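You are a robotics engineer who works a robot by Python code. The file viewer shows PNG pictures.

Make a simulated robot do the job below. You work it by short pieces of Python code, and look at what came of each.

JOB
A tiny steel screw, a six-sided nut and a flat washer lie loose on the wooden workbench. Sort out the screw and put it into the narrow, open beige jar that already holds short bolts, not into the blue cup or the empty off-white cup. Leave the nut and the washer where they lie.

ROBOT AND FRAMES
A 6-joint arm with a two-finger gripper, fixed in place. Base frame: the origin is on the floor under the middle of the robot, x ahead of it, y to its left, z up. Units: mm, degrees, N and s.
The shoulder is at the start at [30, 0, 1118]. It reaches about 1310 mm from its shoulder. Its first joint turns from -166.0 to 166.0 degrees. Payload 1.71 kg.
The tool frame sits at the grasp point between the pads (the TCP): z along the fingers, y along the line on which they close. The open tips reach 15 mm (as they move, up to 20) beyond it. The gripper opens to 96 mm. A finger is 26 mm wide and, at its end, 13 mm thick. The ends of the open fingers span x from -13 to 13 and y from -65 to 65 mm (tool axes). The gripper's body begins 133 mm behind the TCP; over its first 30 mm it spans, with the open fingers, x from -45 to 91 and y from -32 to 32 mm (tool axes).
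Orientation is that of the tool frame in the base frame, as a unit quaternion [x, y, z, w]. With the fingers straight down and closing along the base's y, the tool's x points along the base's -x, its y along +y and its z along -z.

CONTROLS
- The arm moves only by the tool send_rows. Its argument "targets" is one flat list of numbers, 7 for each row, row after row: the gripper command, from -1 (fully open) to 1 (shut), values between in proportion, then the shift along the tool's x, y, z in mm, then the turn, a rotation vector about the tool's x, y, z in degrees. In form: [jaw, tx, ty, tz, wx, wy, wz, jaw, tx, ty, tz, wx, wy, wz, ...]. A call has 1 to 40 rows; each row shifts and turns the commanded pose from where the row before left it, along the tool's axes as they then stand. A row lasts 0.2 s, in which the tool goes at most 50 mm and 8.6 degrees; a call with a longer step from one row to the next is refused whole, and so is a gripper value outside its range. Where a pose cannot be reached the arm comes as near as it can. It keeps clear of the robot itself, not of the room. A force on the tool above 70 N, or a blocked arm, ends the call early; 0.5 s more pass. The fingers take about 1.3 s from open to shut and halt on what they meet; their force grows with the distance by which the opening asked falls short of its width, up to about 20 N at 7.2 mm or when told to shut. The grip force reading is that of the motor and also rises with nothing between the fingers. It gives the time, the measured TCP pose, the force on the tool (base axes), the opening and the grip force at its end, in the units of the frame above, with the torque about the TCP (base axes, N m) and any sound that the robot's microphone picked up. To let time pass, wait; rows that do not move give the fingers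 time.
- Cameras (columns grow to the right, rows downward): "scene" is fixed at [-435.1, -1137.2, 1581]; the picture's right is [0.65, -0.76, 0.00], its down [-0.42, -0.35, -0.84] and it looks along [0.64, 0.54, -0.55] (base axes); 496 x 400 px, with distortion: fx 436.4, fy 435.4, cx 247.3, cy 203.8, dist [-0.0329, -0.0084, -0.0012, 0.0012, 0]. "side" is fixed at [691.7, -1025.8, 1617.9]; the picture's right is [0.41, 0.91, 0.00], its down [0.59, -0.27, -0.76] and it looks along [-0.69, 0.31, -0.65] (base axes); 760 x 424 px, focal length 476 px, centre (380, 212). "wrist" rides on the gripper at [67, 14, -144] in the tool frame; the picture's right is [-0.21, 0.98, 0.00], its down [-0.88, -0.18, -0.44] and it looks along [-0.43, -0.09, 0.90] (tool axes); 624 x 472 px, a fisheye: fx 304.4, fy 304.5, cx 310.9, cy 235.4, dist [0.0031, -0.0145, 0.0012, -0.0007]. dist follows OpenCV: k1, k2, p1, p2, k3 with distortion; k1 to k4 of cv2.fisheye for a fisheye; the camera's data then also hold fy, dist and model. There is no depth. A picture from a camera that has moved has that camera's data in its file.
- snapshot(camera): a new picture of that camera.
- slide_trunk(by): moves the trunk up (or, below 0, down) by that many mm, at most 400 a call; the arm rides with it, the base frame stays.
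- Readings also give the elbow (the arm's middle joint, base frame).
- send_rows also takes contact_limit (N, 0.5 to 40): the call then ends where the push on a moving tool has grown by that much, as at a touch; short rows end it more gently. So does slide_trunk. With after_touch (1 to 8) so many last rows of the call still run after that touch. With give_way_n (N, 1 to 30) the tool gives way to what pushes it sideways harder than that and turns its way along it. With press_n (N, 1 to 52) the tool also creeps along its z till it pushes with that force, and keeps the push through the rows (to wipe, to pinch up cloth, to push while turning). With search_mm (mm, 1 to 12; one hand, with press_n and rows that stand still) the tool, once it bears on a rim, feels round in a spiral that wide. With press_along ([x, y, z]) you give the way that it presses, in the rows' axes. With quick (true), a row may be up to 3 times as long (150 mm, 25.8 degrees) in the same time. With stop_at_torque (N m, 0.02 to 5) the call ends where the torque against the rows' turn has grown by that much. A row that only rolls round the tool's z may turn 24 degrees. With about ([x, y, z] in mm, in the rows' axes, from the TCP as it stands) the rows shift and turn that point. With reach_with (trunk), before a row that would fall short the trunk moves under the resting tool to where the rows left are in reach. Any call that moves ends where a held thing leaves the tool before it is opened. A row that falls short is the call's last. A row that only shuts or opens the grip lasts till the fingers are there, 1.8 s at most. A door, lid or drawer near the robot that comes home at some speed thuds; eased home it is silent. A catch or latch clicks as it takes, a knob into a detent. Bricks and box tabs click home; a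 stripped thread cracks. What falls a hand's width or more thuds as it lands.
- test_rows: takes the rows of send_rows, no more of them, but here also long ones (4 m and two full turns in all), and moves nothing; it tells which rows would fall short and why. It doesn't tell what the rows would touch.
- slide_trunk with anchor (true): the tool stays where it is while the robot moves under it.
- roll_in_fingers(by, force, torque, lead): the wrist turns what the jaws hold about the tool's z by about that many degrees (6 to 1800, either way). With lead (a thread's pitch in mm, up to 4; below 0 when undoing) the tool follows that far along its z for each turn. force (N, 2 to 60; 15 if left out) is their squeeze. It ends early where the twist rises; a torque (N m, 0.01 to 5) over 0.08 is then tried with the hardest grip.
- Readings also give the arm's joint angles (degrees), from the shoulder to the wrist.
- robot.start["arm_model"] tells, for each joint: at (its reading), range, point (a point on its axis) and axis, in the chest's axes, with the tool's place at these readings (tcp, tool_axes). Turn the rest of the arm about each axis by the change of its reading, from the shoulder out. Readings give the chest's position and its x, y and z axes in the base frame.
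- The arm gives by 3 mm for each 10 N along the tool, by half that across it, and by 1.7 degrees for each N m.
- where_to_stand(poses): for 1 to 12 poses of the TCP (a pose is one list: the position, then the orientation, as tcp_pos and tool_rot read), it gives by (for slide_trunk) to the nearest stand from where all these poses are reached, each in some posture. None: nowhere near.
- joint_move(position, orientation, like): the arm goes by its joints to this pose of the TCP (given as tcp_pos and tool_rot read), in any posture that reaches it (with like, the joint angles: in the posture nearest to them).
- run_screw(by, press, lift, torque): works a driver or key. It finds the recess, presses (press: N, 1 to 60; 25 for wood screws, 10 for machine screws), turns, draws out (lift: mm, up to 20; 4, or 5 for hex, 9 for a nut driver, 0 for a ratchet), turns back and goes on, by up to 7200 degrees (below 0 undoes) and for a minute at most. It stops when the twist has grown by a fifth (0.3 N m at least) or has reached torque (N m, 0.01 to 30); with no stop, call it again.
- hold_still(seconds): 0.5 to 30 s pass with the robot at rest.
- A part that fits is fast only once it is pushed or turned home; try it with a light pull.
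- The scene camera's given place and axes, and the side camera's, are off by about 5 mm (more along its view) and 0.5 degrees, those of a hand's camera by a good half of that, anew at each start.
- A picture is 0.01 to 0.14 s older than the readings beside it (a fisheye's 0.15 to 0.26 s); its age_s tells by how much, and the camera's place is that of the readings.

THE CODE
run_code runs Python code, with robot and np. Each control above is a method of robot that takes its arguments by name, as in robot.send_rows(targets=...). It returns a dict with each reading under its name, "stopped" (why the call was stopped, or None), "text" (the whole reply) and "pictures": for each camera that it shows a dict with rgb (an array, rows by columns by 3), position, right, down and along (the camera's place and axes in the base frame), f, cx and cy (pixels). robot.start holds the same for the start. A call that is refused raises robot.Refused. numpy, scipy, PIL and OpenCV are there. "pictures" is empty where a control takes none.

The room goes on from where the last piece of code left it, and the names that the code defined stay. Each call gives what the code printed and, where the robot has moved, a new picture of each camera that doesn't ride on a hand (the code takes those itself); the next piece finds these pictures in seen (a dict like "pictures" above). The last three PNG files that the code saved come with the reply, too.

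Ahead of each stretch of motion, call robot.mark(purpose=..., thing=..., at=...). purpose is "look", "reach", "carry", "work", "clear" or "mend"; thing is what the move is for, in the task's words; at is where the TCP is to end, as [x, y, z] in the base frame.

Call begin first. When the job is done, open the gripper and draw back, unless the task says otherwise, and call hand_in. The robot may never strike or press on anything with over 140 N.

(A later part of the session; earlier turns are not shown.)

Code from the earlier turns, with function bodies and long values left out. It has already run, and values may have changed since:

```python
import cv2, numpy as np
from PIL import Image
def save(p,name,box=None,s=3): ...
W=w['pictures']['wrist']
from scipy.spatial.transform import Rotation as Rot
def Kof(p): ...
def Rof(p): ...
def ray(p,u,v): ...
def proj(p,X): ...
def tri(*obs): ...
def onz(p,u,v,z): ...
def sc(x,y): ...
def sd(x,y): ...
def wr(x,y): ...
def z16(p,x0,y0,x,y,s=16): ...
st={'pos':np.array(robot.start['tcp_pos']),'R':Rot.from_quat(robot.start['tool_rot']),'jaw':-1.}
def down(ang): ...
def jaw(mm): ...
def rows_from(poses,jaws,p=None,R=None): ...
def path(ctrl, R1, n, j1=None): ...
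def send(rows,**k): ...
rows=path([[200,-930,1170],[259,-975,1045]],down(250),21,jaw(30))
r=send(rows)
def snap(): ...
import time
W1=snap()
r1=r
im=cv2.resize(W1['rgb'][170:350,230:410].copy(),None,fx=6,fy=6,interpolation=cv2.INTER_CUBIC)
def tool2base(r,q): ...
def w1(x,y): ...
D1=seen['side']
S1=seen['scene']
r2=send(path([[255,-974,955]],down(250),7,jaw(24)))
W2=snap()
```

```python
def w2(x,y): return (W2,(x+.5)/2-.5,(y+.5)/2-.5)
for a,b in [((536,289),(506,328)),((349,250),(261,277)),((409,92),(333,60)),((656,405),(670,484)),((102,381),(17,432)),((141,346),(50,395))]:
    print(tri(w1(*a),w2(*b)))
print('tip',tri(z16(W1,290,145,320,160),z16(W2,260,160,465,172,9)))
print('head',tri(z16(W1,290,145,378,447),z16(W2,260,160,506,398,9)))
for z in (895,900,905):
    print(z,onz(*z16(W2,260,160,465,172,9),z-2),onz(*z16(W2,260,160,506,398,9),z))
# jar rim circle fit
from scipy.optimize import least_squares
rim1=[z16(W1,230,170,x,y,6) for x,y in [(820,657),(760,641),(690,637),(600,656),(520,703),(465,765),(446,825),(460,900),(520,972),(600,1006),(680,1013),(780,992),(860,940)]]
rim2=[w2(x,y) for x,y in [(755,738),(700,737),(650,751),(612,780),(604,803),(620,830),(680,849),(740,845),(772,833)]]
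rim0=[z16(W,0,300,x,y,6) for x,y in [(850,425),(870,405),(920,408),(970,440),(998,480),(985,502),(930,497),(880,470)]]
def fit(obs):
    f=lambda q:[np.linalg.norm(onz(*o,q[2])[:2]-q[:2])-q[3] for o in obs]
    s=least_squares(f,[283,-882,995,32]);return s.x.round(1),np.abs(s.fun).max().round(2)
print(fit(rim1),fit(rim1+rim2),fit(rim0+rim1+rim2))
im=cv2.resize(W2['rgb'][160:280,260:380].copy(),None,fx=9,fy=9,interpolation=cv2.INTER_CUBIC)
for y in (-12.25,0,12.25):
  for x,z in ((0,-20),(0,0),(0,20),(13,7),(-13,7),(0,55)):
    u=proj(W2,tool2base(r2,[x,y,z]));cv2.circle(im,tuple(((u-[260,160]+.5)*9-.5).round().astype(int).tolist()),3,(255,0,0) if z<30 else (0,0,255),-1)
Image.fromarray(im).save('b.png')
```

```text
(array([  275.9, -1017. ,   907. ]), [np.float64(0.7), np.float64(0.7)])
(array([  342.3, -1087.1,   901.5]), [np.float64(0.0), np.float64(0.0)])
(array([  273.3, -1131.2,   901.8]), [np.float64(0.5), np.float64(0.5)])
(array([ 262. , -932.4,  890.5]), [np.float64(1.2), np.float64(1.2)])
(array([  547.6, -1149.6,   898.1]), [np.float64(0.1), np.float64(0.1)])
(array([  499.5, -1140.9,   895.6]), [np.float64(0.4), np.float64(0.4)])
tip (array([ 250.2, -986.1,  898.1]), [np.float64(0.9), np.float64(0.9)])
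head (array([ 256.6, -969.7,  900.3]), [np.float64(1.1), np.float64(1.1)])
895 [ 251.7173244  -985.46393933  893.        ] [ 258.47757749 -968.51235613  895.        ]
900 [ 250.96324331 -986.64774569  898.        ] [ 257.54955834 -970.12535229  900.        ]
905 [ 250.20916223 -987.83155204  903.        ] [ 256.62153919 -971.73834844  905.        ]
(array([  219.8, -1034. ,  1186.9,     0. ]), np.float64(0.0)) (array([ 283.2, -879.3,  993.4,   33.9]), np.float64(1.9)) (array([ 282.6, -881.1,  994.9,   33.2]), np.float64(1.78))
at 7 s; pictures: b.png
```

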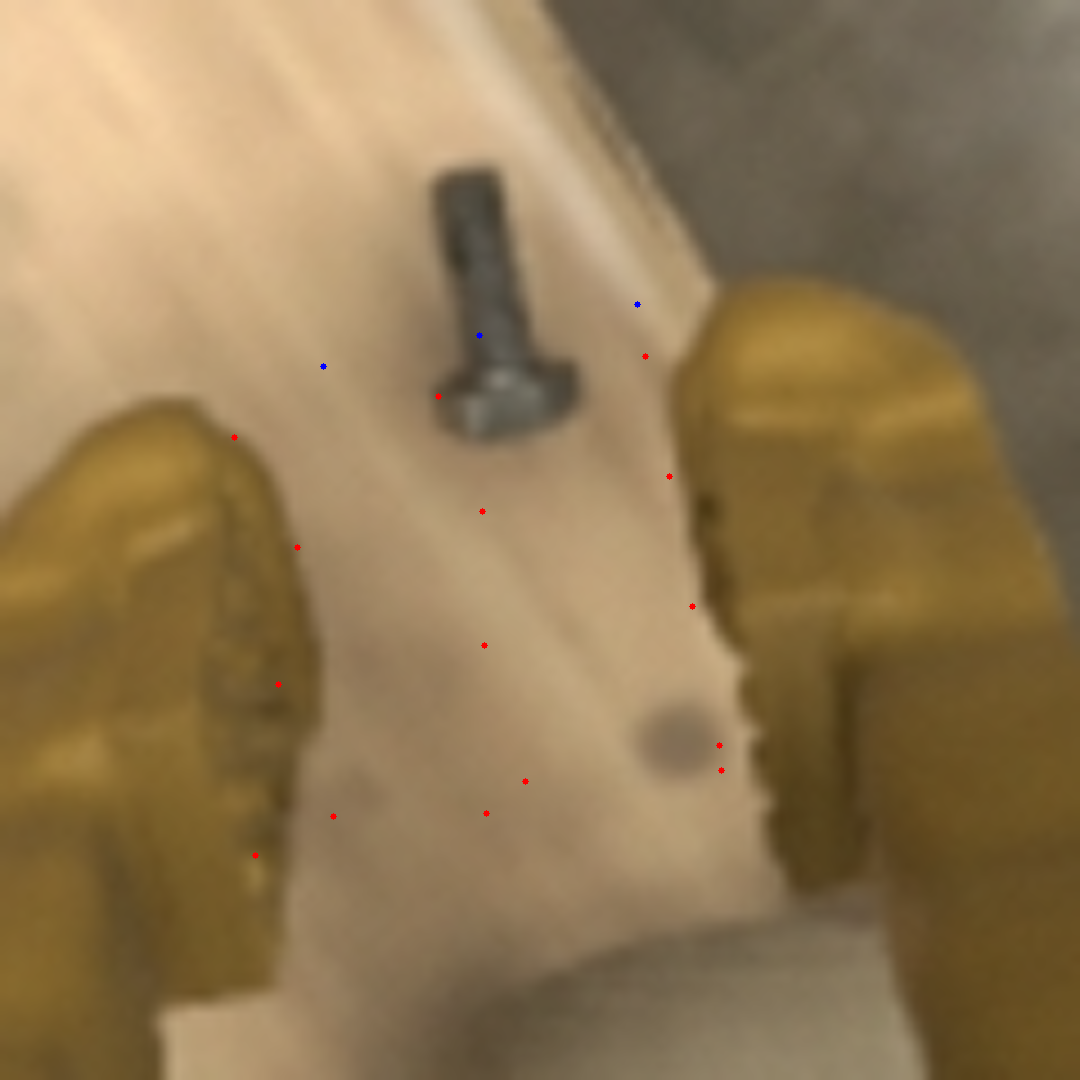

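```python
robot.mark(purpose='reach',thing='screw',at=[257,-973.5,918])
p0=st['pos'].copy();R=st['R'];g=np.array([256.9,-973.5,927])
poses=[(p0+(g-p0)*k/6,R) for k in range(1,7)]+[(g-[0,0,2+1.2*k],R) for k in range(0,15)]
r3=send(rows_from(poses,[jaw(24)]*len(poses)),contact_limit=2.0)
time.sleep(0.3)
W3=snap()
save(W3,'b.png',(260,170,370,280),9)
save(robot.snapshot(camera='side')['pictures']['side'],'c.png',(260,330,340,410),10)
save(robot.snapshot(camera='scene')['pictures']['scene'],'a.png',(370,260,440,330),12)
```

```text
time: 10.5
tcp_pos: [255.1, -970.6, 920.3]
tool_rot: [-0.572, 0.82, -0.001, 0.001]
force: [1.1, -0.3, 0.9]
ft_torque: [0.03, -0.02, -0.07]
opening: 24.5
finger_force: 0.0
joint angles: [78.0, 65.8, 0.0, 108.5, 1.0, 89.7, -147.8]
elbow: [127.3, -443.3, 1322.0]
joints allow a turn about the tool's z of: [320.0, -20.0]
trunk travel left (down, up): [-285.0, 105.0]
chest position: [17.2, -0.6, 1117.5]
chest axes: [[0.9999, 0.0, -0.0155], [0.0, 1.0, 0.0001], [0.0155, -0.0001, 0.9999]]
stopped in row 14: the force on the tool changed by as much as was asked; the commanded pose now lies on the row's line, as far along as the tool got
at 10 s; pictures: scene, side, b.png, c.png, a.png
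```

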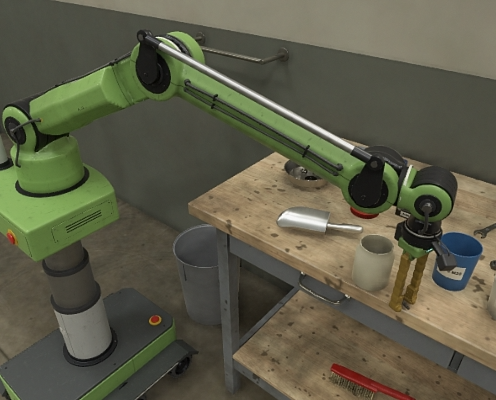

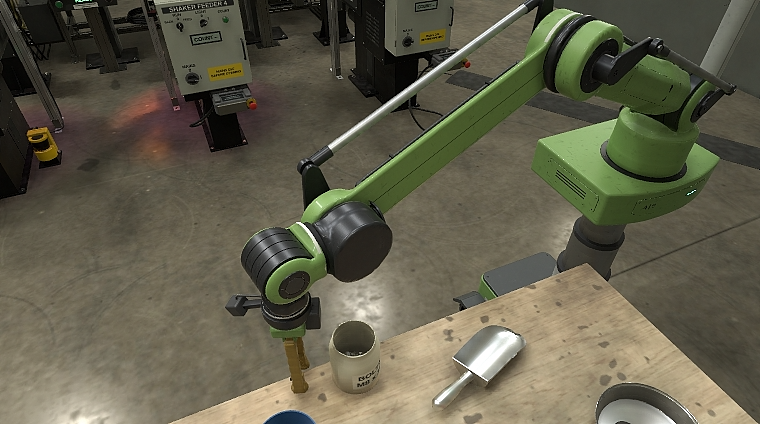

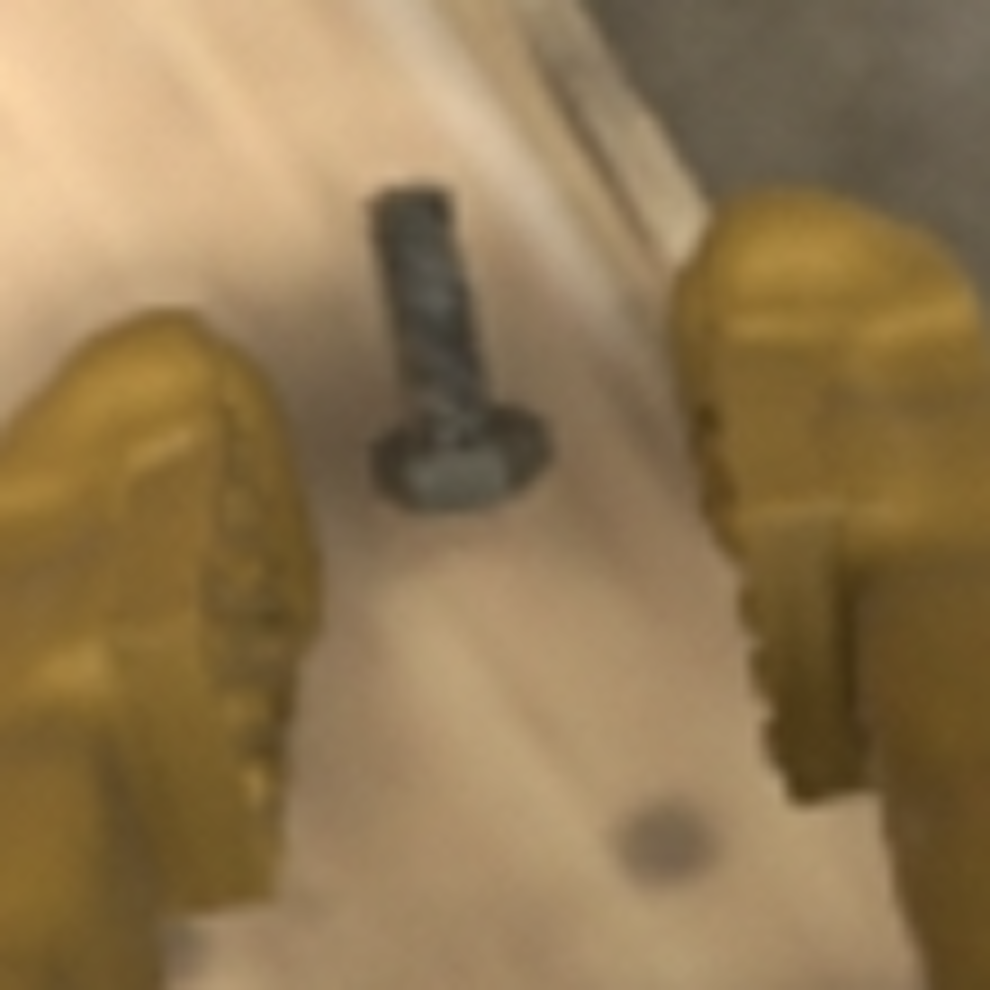

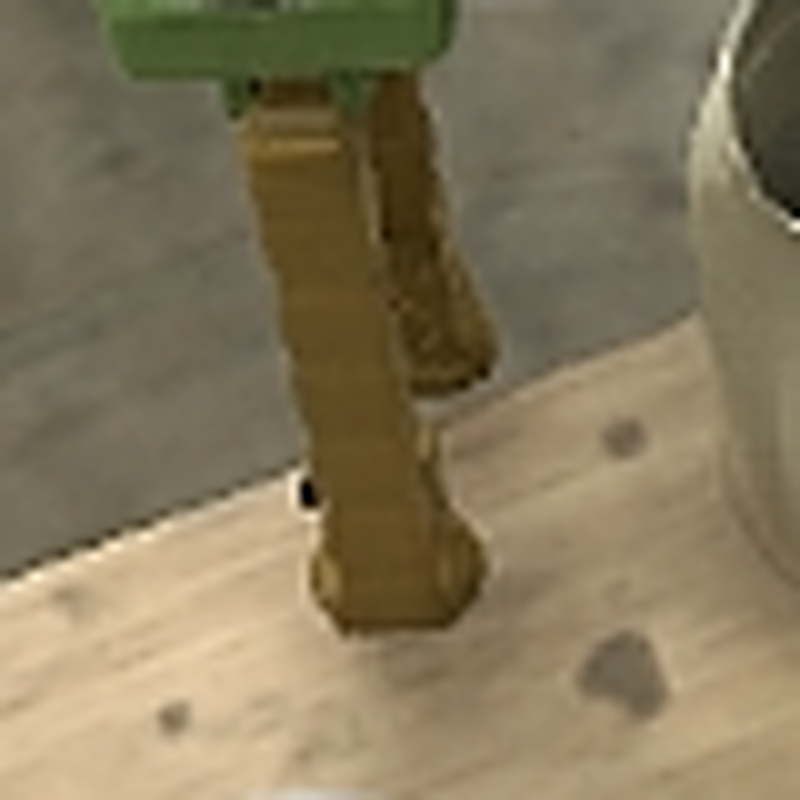

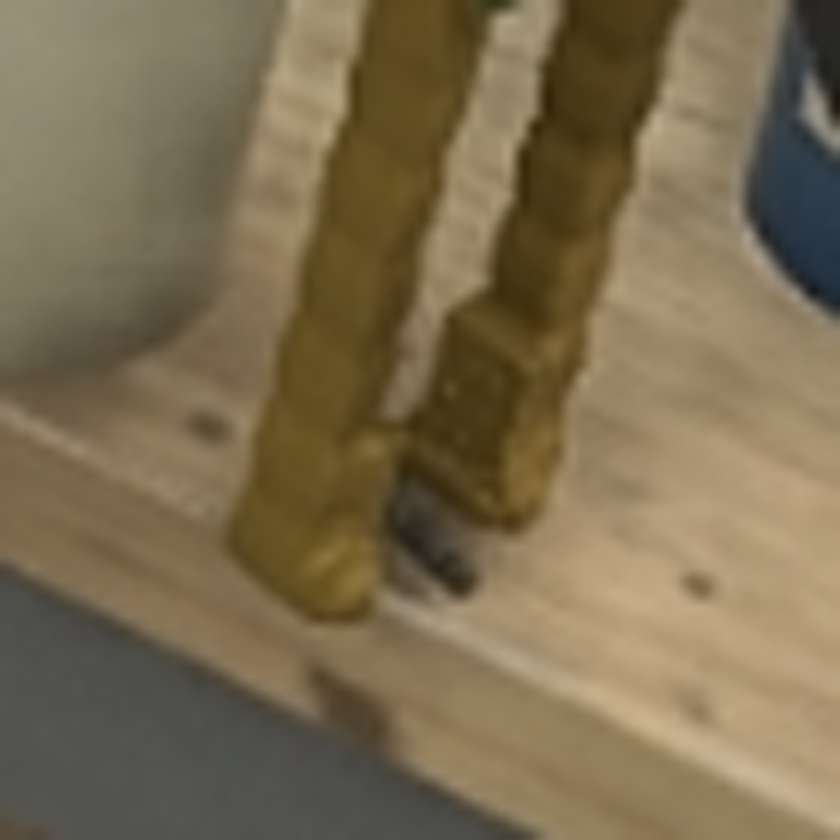

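```python
robot.mark(purpose='reach',thing='screw',at=[256,-973,921])
r4=send([jaw(20),2.0,-1.6,-0.7,0,0,0, jaw(16),0,0,0,0,0,0, 1,0,0,0,0,0,0])
time.sleep(0.3)
W4=snap()
save(W4,'b.png',(260,170,370,280),9)
save(robot.snapshot(camera='scene')['pictures']['scene'],'a.png',(370,260,440,330),12)
```

```text
time: 11.6
tcp_pos: [256.9, -974.8, 921.0]
tool_rot: [-0.576, 0.818, -0.001, -0.001]
force: [-1.4, 0.8, 0.2]
mean force: [0.11, -0.16, -0.02]
ft_torque: [0.01, 0.0, 0.0]
opening: 10.0
finger_force: 19.3
joint angles: [77.9, 66.4, 0.0, 107.8, 0.9, 89.7, -148.3]
elbow: [126.4, -447.9, 1319.3]
joints allow a turn about the tool's z of: [320.0, -20.0]
trunk travel left (down, up): [-285.0, 105.0]
chest position: [17.2, -0.6, 1117.5]
chest axes: [[0.9999, 0.0, -0.0155], [0.0, 1.0, 0.0002], [0.0155, -0.0002, 0.9999]]
at 12 s; pictures: scene, side, b.png, a.png
```

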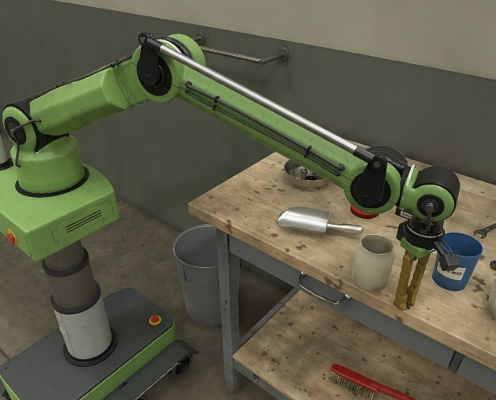

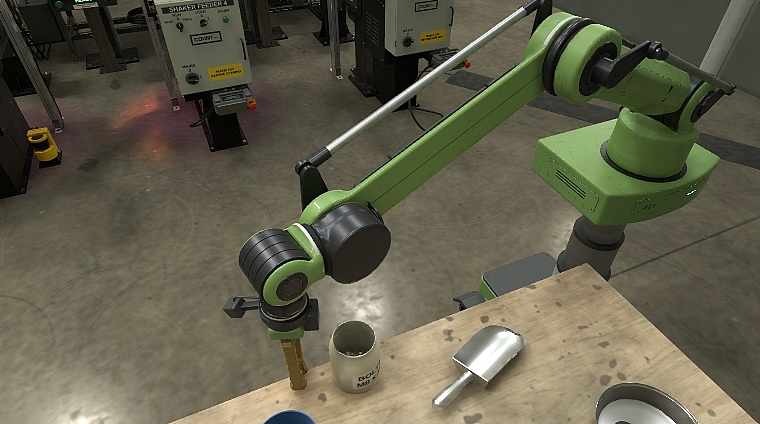

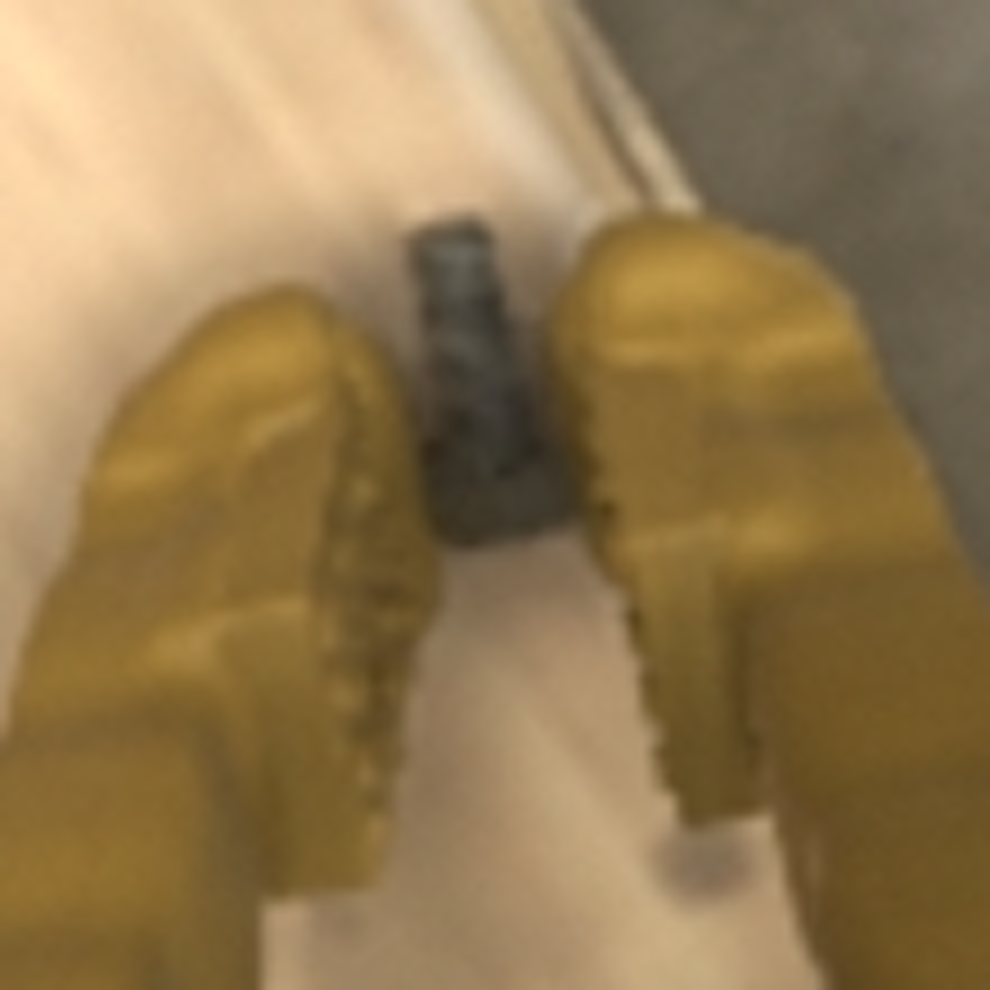

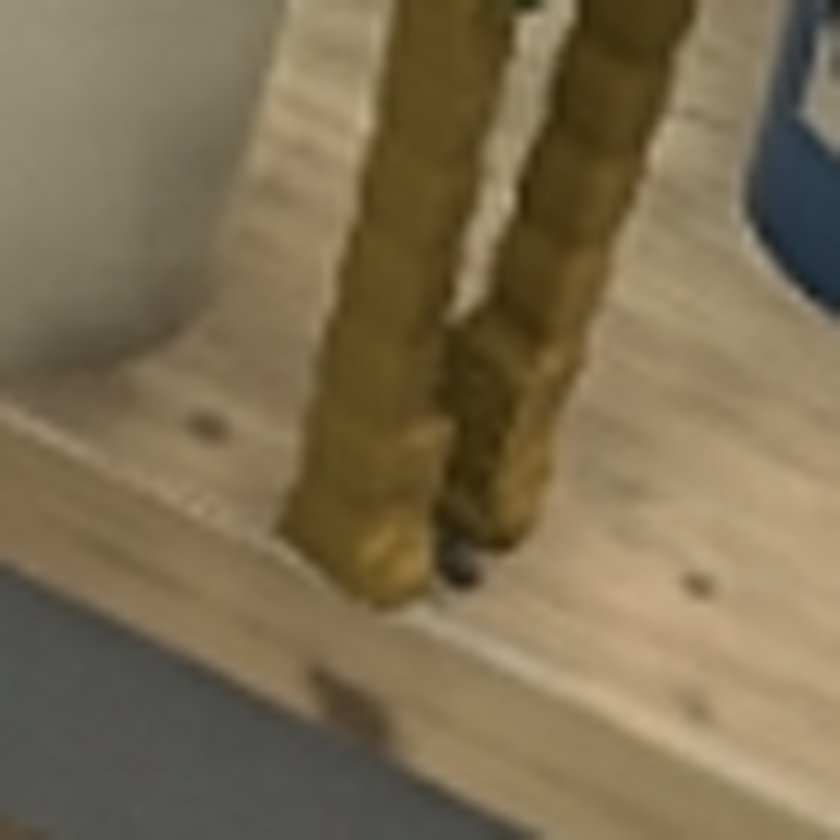

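```python
J=np.array([283,-881.5])
ctrl=[[259,-976,1020],[262,-975,1085],[279,-898,1075],[J[0],J[1],1042]]
rows=path(ctrl,down(250),14,1.0)
p=st['pos'].copy();R=st['R']
ok=True
for q in np.array(rows).reshape(-1,7):
    p=p+R.apply(q[1:4]);R=R*Rot.from_rotvec(q[4:],degrees=True);d=np.linalg.norm(p[:2]-J);print(p.round(),d.round())
    if d<65 and p[2]<1038: ok=False
assert ok
robot.mark(purpose='carry',thing='screw',at=[283,-881.5,1042])
r5=send(rows)
time.sleep(0.3)
W5=snap()
save(W5,'a.png',None,2)
save(W5,'b.png',(230,140,400,310),6)
D5=robot.snapshot(camera='side')['pictures']['side'];S5=robot.snapshot(camera='scene')['pictures']['scene']
save(np.hstack([D5['rgb'][250:400,305:395],S5['rgb'][150:300,335:425]]),'c.png',None,7)
```

```text
[ 257. -975.  926.] 97.0
[ 257. -975.  937.] 97.0
[ 258. -975.  955.] 97.0
[ 258. -974.  974.] 96.0
[ 259. -973.  993.] 95.0
[ 260. -970. 1011.] 92.0
[ 262. -965. 1030.] 86.0
[ 265. -956. 1046.] 77.0
[ 268. -943. 1059.] 63.0
[ 273. -925. 1064.] 45.0
[ 277. -907. 1062.] 26.0
[ 281. -892. 1054.] 11.0
[ 282. -884. 1046.] 3.0
[ 283. -882. 1042.] 0.0
time: 15.0
tcp_pos: [283.2, -882.2, 1042.6]
tool_rot: [-0.572, 0.82, 0.0, 0.003]
force: [0.0, -0.5, -0.7]
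ft_torque: [0.0, -0.02, 0.03]
opening: 10.0
finger_force: 19.8
joint angles: [75.3, 48.9, 0.0, 108.7, 1.2, 89.9, -145.1]
elbow: [123.3, -366.6, 1449.7]
joints allow a turn about the tool's z of: [310.0, -20.0]
trunk travel left (down, up): [-285.0, 105.0]
chest position: [17.2, -0.6, 1117.5]
chest axes: [[0.9999, 0.0, -0.0156], [0.0, 1.0, 0.0002], [0.0156, -0.0002, 0.9999]]
at 15 s; pictures: scene, side, a.png, b.png, c.png
```

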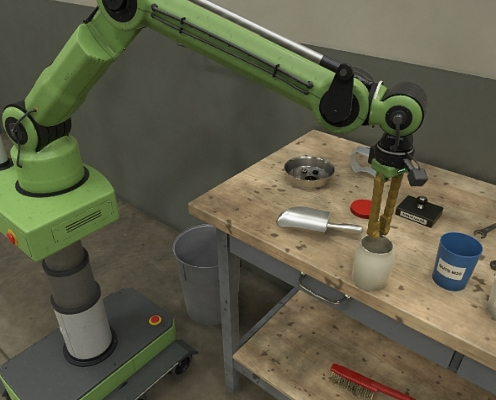

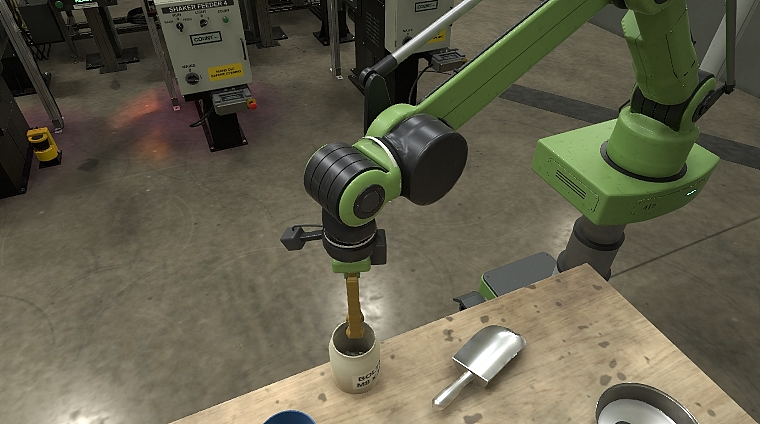

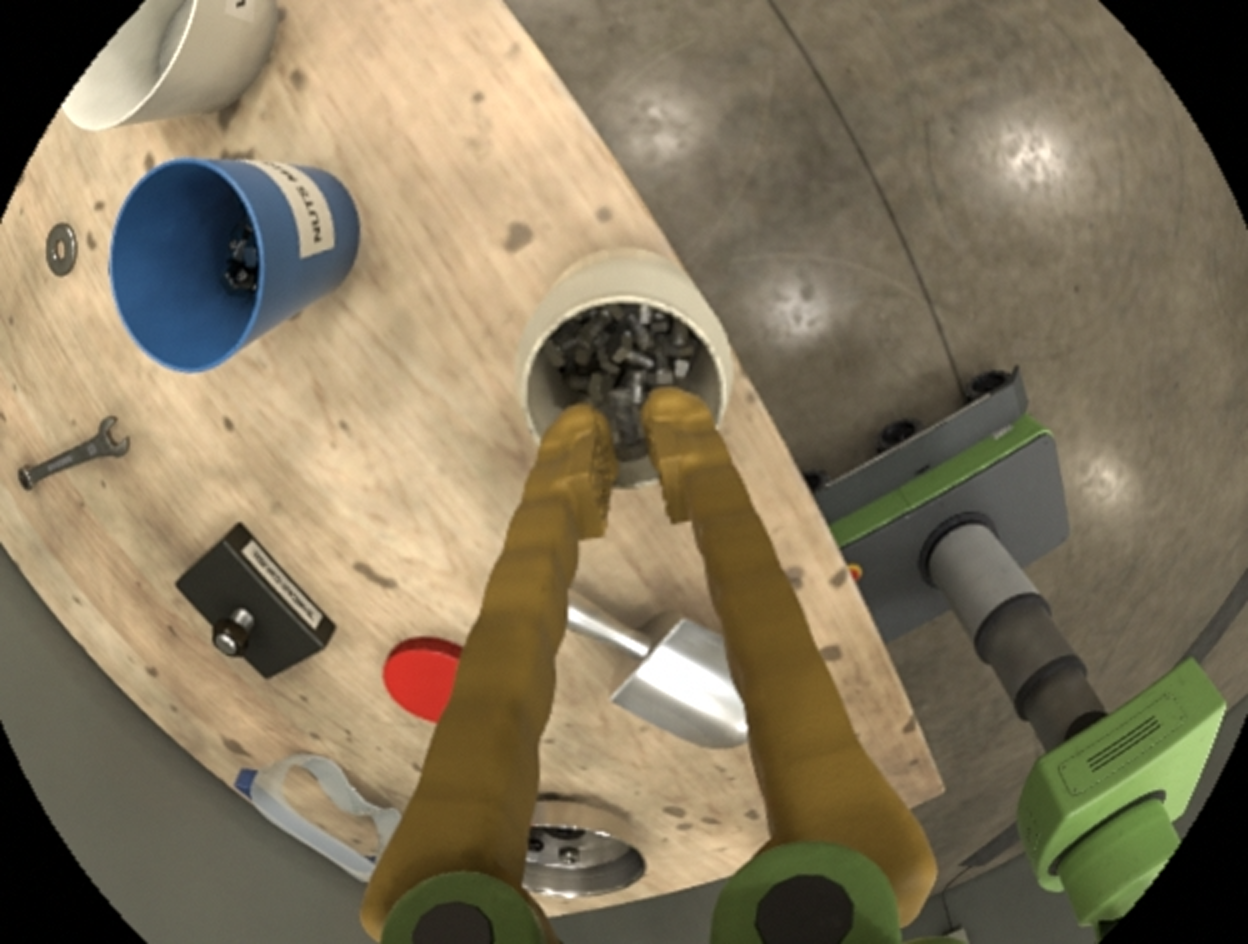

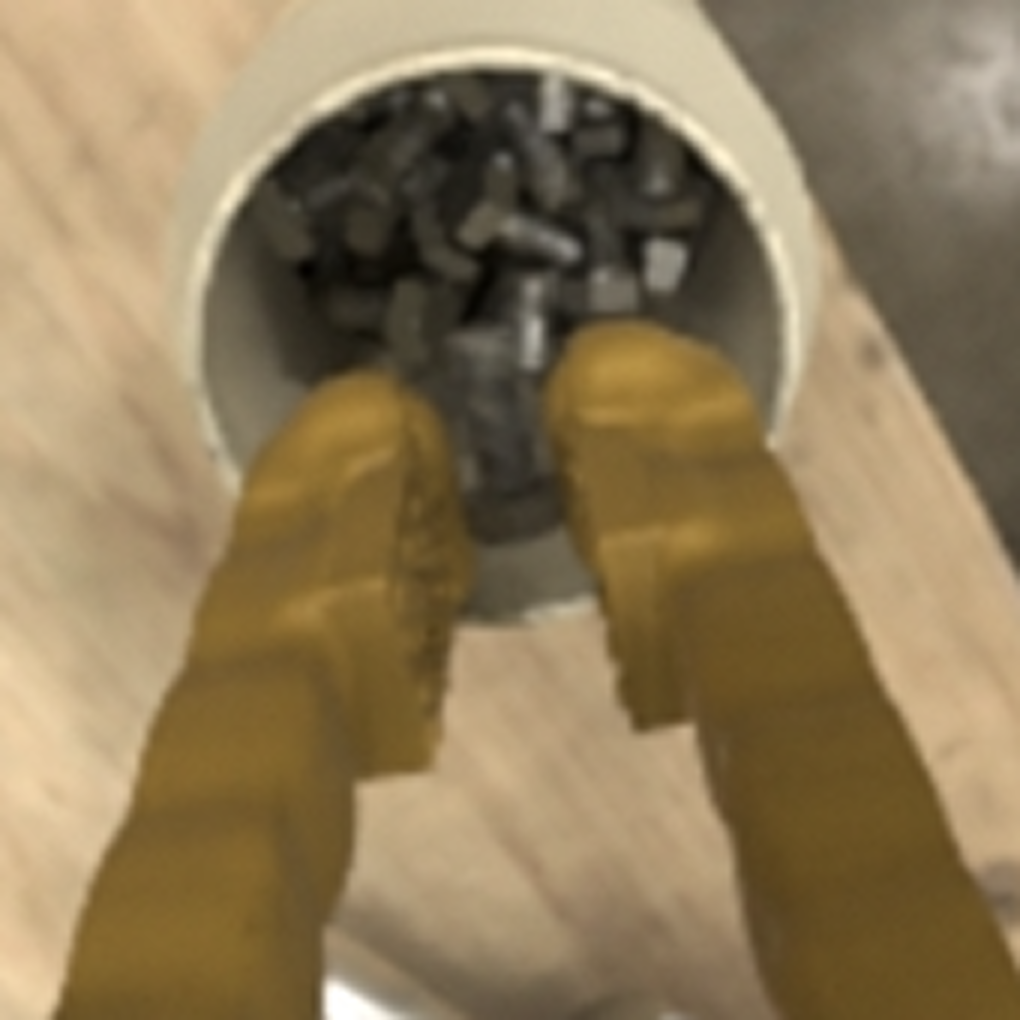

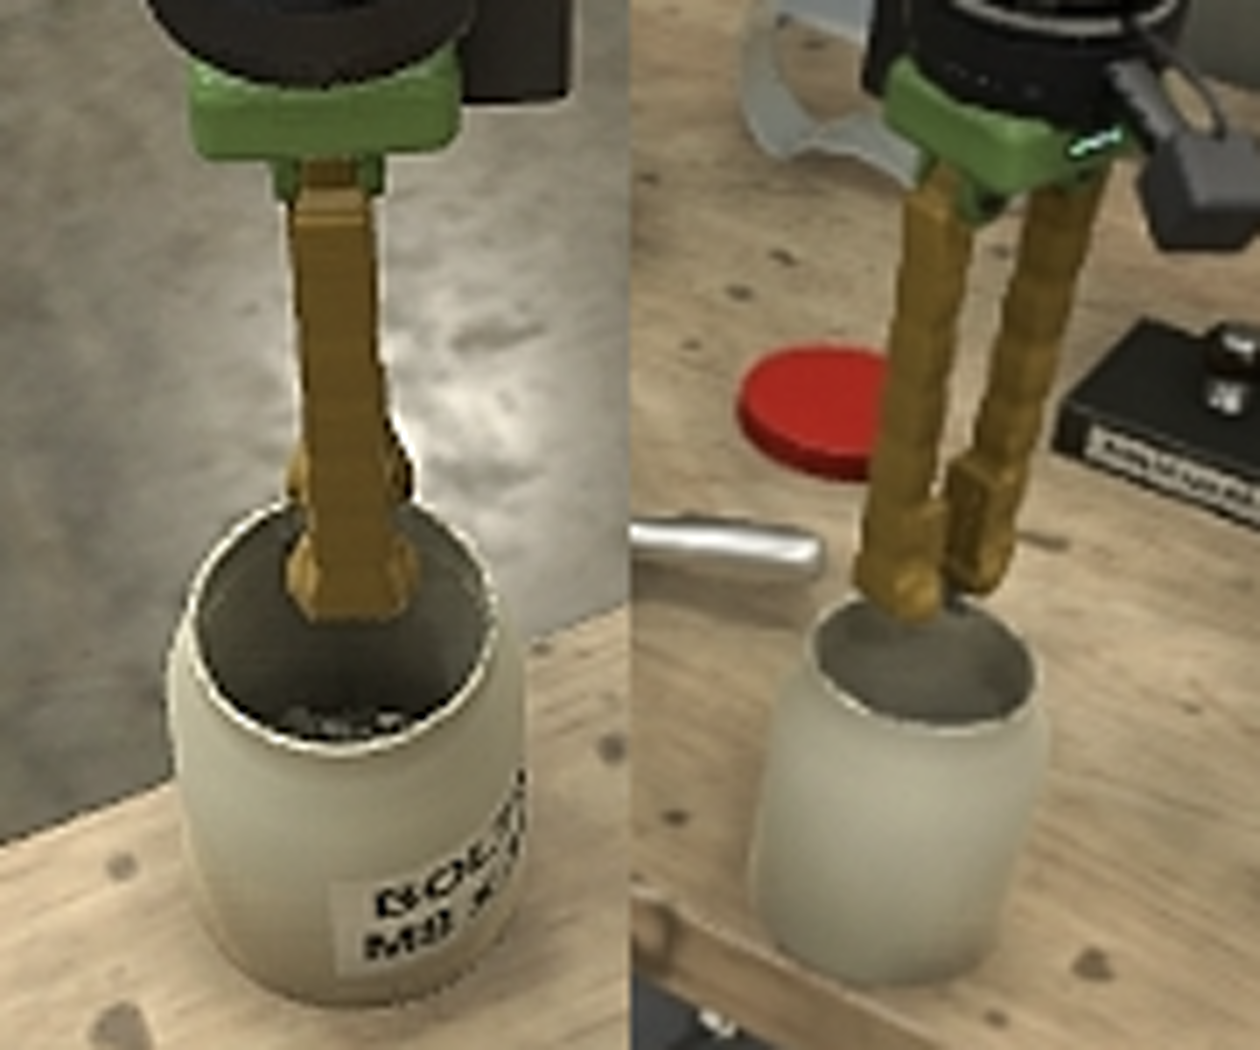

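```python
rim5=[z16(W5,230,140,x,y,6) for x,y in [(232,480),(197,400),(193,310),(225,215),(300,125),(400,72),(500,57),(600,76),(700,138),(765,225),(793,330),(780,425),(570,615)]]
inn5=[z16(W5,230,140,x,y,6) for x,y in [(237,472),(205,400),(202,310),(235,220),(308,133),(403,83),(500,67),(597,86),(693,146),(756,230),(783,330),(772,422),(568,606)]]
print(fit(rim1+rim2+rim5),fit(rim0+rim1+rim2+rim5),fit(rim1+rim5))
for z in (992,996,1000):
    s=least_squares(lambda q:[np.linalg.norm(onz(*o,z)[:2]-q[:2])-q[2] for o in inn5],[283,-882,32]);print(z,s.x.round(1), st['R'].inv().apply(np.r_[s.x[:2],z]-st['pos']).round(1))
# finger outer profile in the tool frame (edge at tool x=+9)
def tl(o,x):
    a,d=ray(*o);a=st['R'].inv().apply(a-st['pos']);d=st['R'].inv().apply(d);return (a+d*(x-a[0])/d[0]).round(1)
for q in [(540,445),(524,495),(508,530),(485,592),(463,650),(435,735),(400,820)]: print('L',tl(w1(*q) and (W5,(q[0]+.5)/2-.5,(q[1]+.5)/2-.5),9))
for q in [(715,425),(745,485),(770,545),(800,610),(830,680),(860,760),(900,810)]: print('R',tl((W5,(q[0]+.5)/2-.5,(q[1]+.5)/2-.5),9))
```

```text
(array([ 283.2, -881.3,  994.8,   33.6]), np.float64(1.71)) (array([ 283. , -881.4,  994.8,   33.4]), np.float64(2.27)) (array([ 282.3, -882.7,  997.5,   33.1]), np.float64(1.58))
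992 [ 284.4 -881.    33.2] [-1.3 -0.5 50.6]
996 [ 283.6 -882.2   32.5] [ 0.1 -0.2 46.6]
1000 [ 282.8 -883.5   31.8] [ 1.5  0.1 42.6]
L [  9.  -20.6  -1.5]
L [  9.  -20.8 -28.4]
L [  9.  -22.1 -42.6]
L [  9.  -22.9 -62.7]
L [  9.  -23.7 -77.4]
L [  9.  -24.2 -94.6]
L [   9.   -25.8 -108.5]
R [  9.   24.  -10.1]
R [  9.   25.6 -41.7]
R [  9.   26.  -63.1]
R [  9.   26.9 -80.2]
R [  9.   27.5 -94.3]
R [   9.    27.8 -107.2]
R [   9.    30.1 -114.8]
at 15 s; pictures: none, as the robot has not moved
```

```python
robot.mark(purpose='carry',thing='screw',at=[284,-883,973])
p0=st['pos'].copy();R=st['R'];g=np.array([284.0,-883.0,973])
n=14
poses=[(np.r_[p0[:2]+(g-p0)[:2]*min(1,k/4),p0[2]+(g-p0)[2]*k/n],R) for k in range(1,n+1)]
r6=send(rows_from(poses,[1.]*n),contact_limit=2.5)
time.sleep(0.3)
W6=snap()
save(W6,'b.png',(210,170,420,380),5)
D5=robot.snapshot(camera='side')['pictures']['side'];S5=robot.snapshot(camera='scene')['pictures']['scene']
save(np.hstack([D5['rgb'][250:400,305:395],S5['rgb'][150:300,335:425]]),'c.png',None,7)
```

```text
time: 18.2
tcp_pos: [283.5, -880.1, 971.8]
tool_rot: [-0.572, 0.82, 0.0, 0.003]
force: [-0.4, -0.6, -0.8]
ft_torque: [0.02, -0.04, 0.01]
opening: 10.0
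finger_force: 20.2
joint angles: [75.2, 52.1, 0.0, 115.1, 1.2, 89.9, -145.0]
elbow: [131.5, -380.2, 1425.7]
joints allow a turn about the tool's z of: [310.0, -20.0]
trunk travel left (down, up): [-285.0, 105.0]
chest position: [17.3, -0.6, 1117.5]
chest axes: [[0.9999, 0.0, -0.0156], [0.0, 1.0, 0.0002], [0.0156, -0.0002, 0.9999]]
at 18 s; pictures: scene, side, b.png, c.png
```

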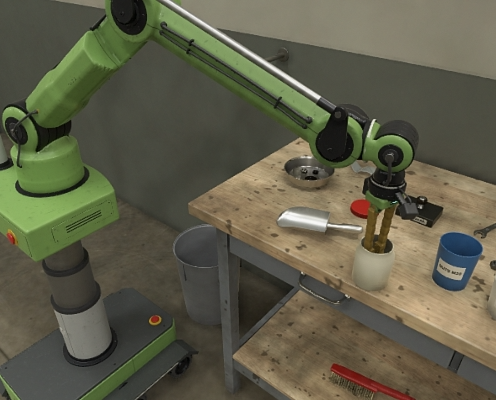

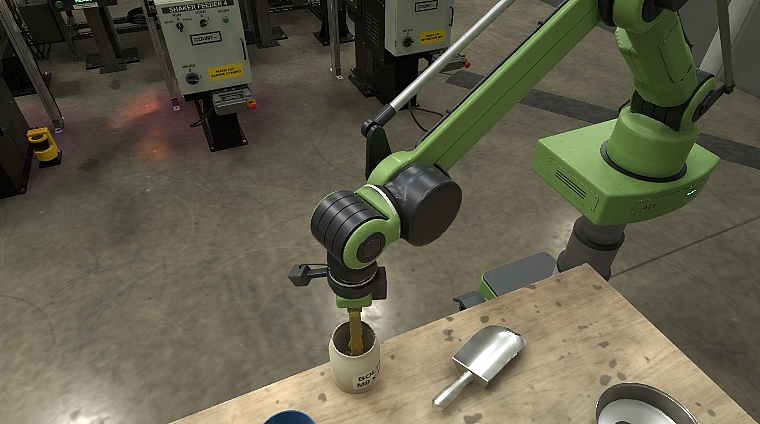

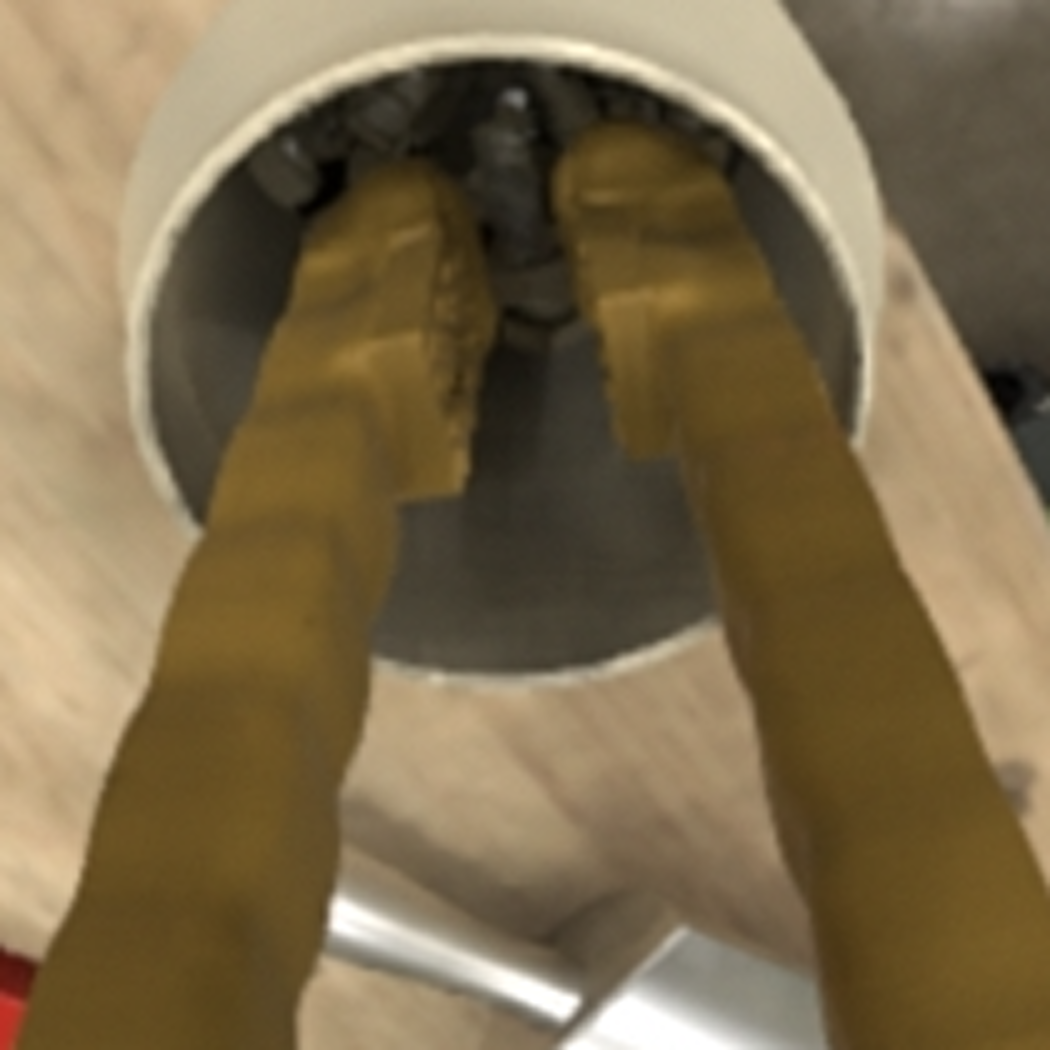

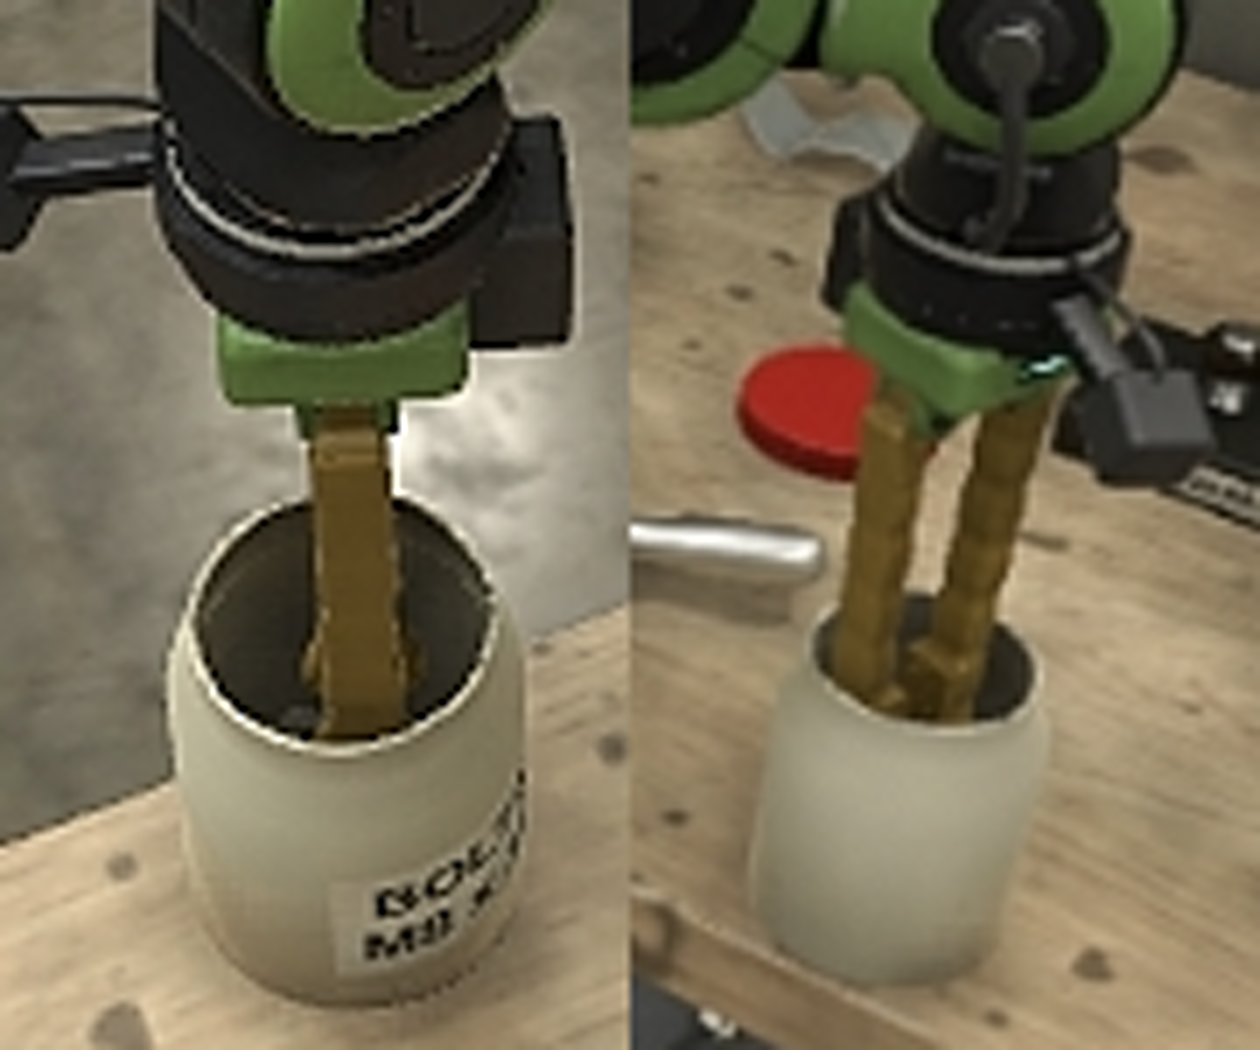

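```python
robot.mark(purpose='clear',thing='screw',at=[283.5,-880,972])
r7=send([jaw(16),0,0,0,0,0,0])
time.sleep(0.4)
W7=snap()
save(W7,'b.png',(210,170,420,380),5)
```

```text
time: 18.8
tcp_pos: [283.2, -880.1, 971.3]
tool_rot: [-0.572, 0.82, 0.0, 0.002]
force: [0.5, 0.8, -0.7]
mean force: [0.22, -0.32, -0.09]
ft_torque: [0.04, 0.0, 0.01]
opening: 15.6
finger_force: 0.1
joint angles: [75.2, 52.2, 0.0, 115.1, 1.1, 89.9, -145.0]
elbow: [131.5, -381.4, 1424.4]
joints allow a turn about the tool's z of: [310.0, -20.0]
trunk travel left (down, up): [-285.0, 105.0]
chest position: [17.2, -0.5, 1117.6]
chest axes: [[0.9999, 0.0, -0.0156], [0.0, 1.0, 0.0001], [0.0156, -0.0001, 0.9999]]
at 20 s; pictures: scene, side, b.png
```

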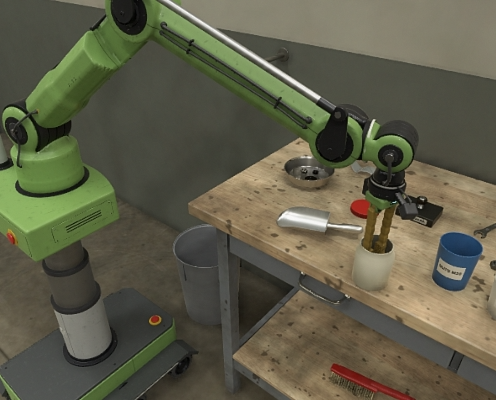

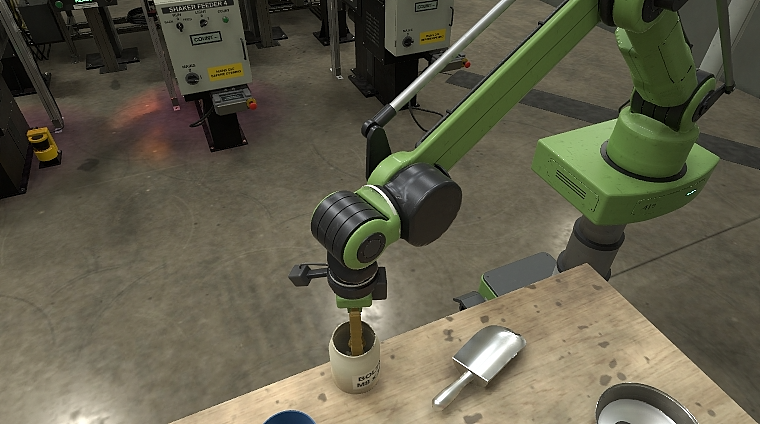

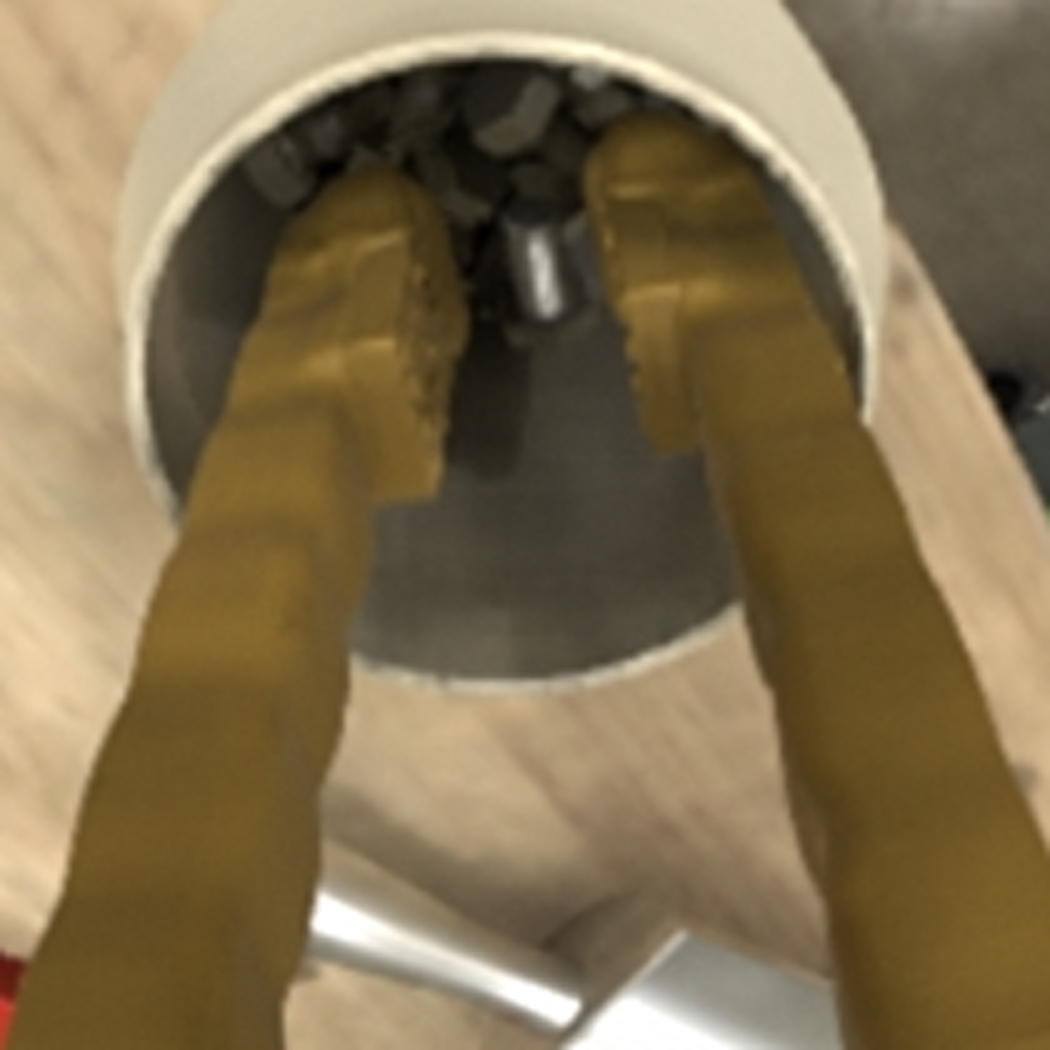

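```python
robot.mark(purpose='clear',thing='beige jar',at=[283,-880,1141])
p0=st['pos'].copy();R=st['R']
dz=np.cumsum([5,10,14,16,18,18,18,18,18,15,12,8])
js=[jaw(16)]*6+[jaw(x) for x in (30,44,58,72,86,96)]
r8=send(rows_from([(p0+[0,0,d],R) for d in dz],js))
time.sleep(0.4)
W8=snap()
save(W8,'a.png',None,2)
def crop(Wx):
    u=proj(Wx,[283,-882,935]);d=np.linalg.norm(Wx['position']-[283,-882,935]);h=int(304*55/d)
    x,y=u.round().astype(int);return cv2.resize(Wx['rgb'][y-h:y+h,x-h:x+h].copy(),(640,640),interpolation=cv2.INTER_CUBIC)
save((255*(np.hstack([crop(W5),crop(W8)])/255)**0.7).astype(np.uint8),'b.png',None,1)
print('washer',onz(*w1(102,381),901).round(),proj(W8,onz(*w1(102,381),901))*2,'nut',proj(W8,onz(*w1(179,413),905))*2)
```

```text
time: 22.5
tcp_pos: [284.8, -881.3, 1143.2]
tool_rot: [-0.572, 0.82, 0.0, 0.001]
force: [0.2, -0.4, 0.0]
ft_torque: [0.0, 0.02, -0.04]
opening: 95.8
finger_force: 0.1
joint angles: [75.2, 45.5, 0.0, 98.5, 1.0, 89.8, -145.0]
elbow: [120.3, -343.2, 1466.2]
joints allow a turn about the tool's z of: [310.0, -20.0]
trunk travel left (down, up): [-285.0, 105.0]
chest position: [17.2, -0.7, 1117.5]
chest axes: [[0.9999, 0.0, -0.0155], [0.0, 1.0, 0.0002], [0.0155, -0.0002, 0.9999]]
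washer [  544. -1148.   901.] [151.46525612 224.28689911] nut [218.50548723 239.76361974]
at 23 s; pictures: scene, side, a.png, b.png
```

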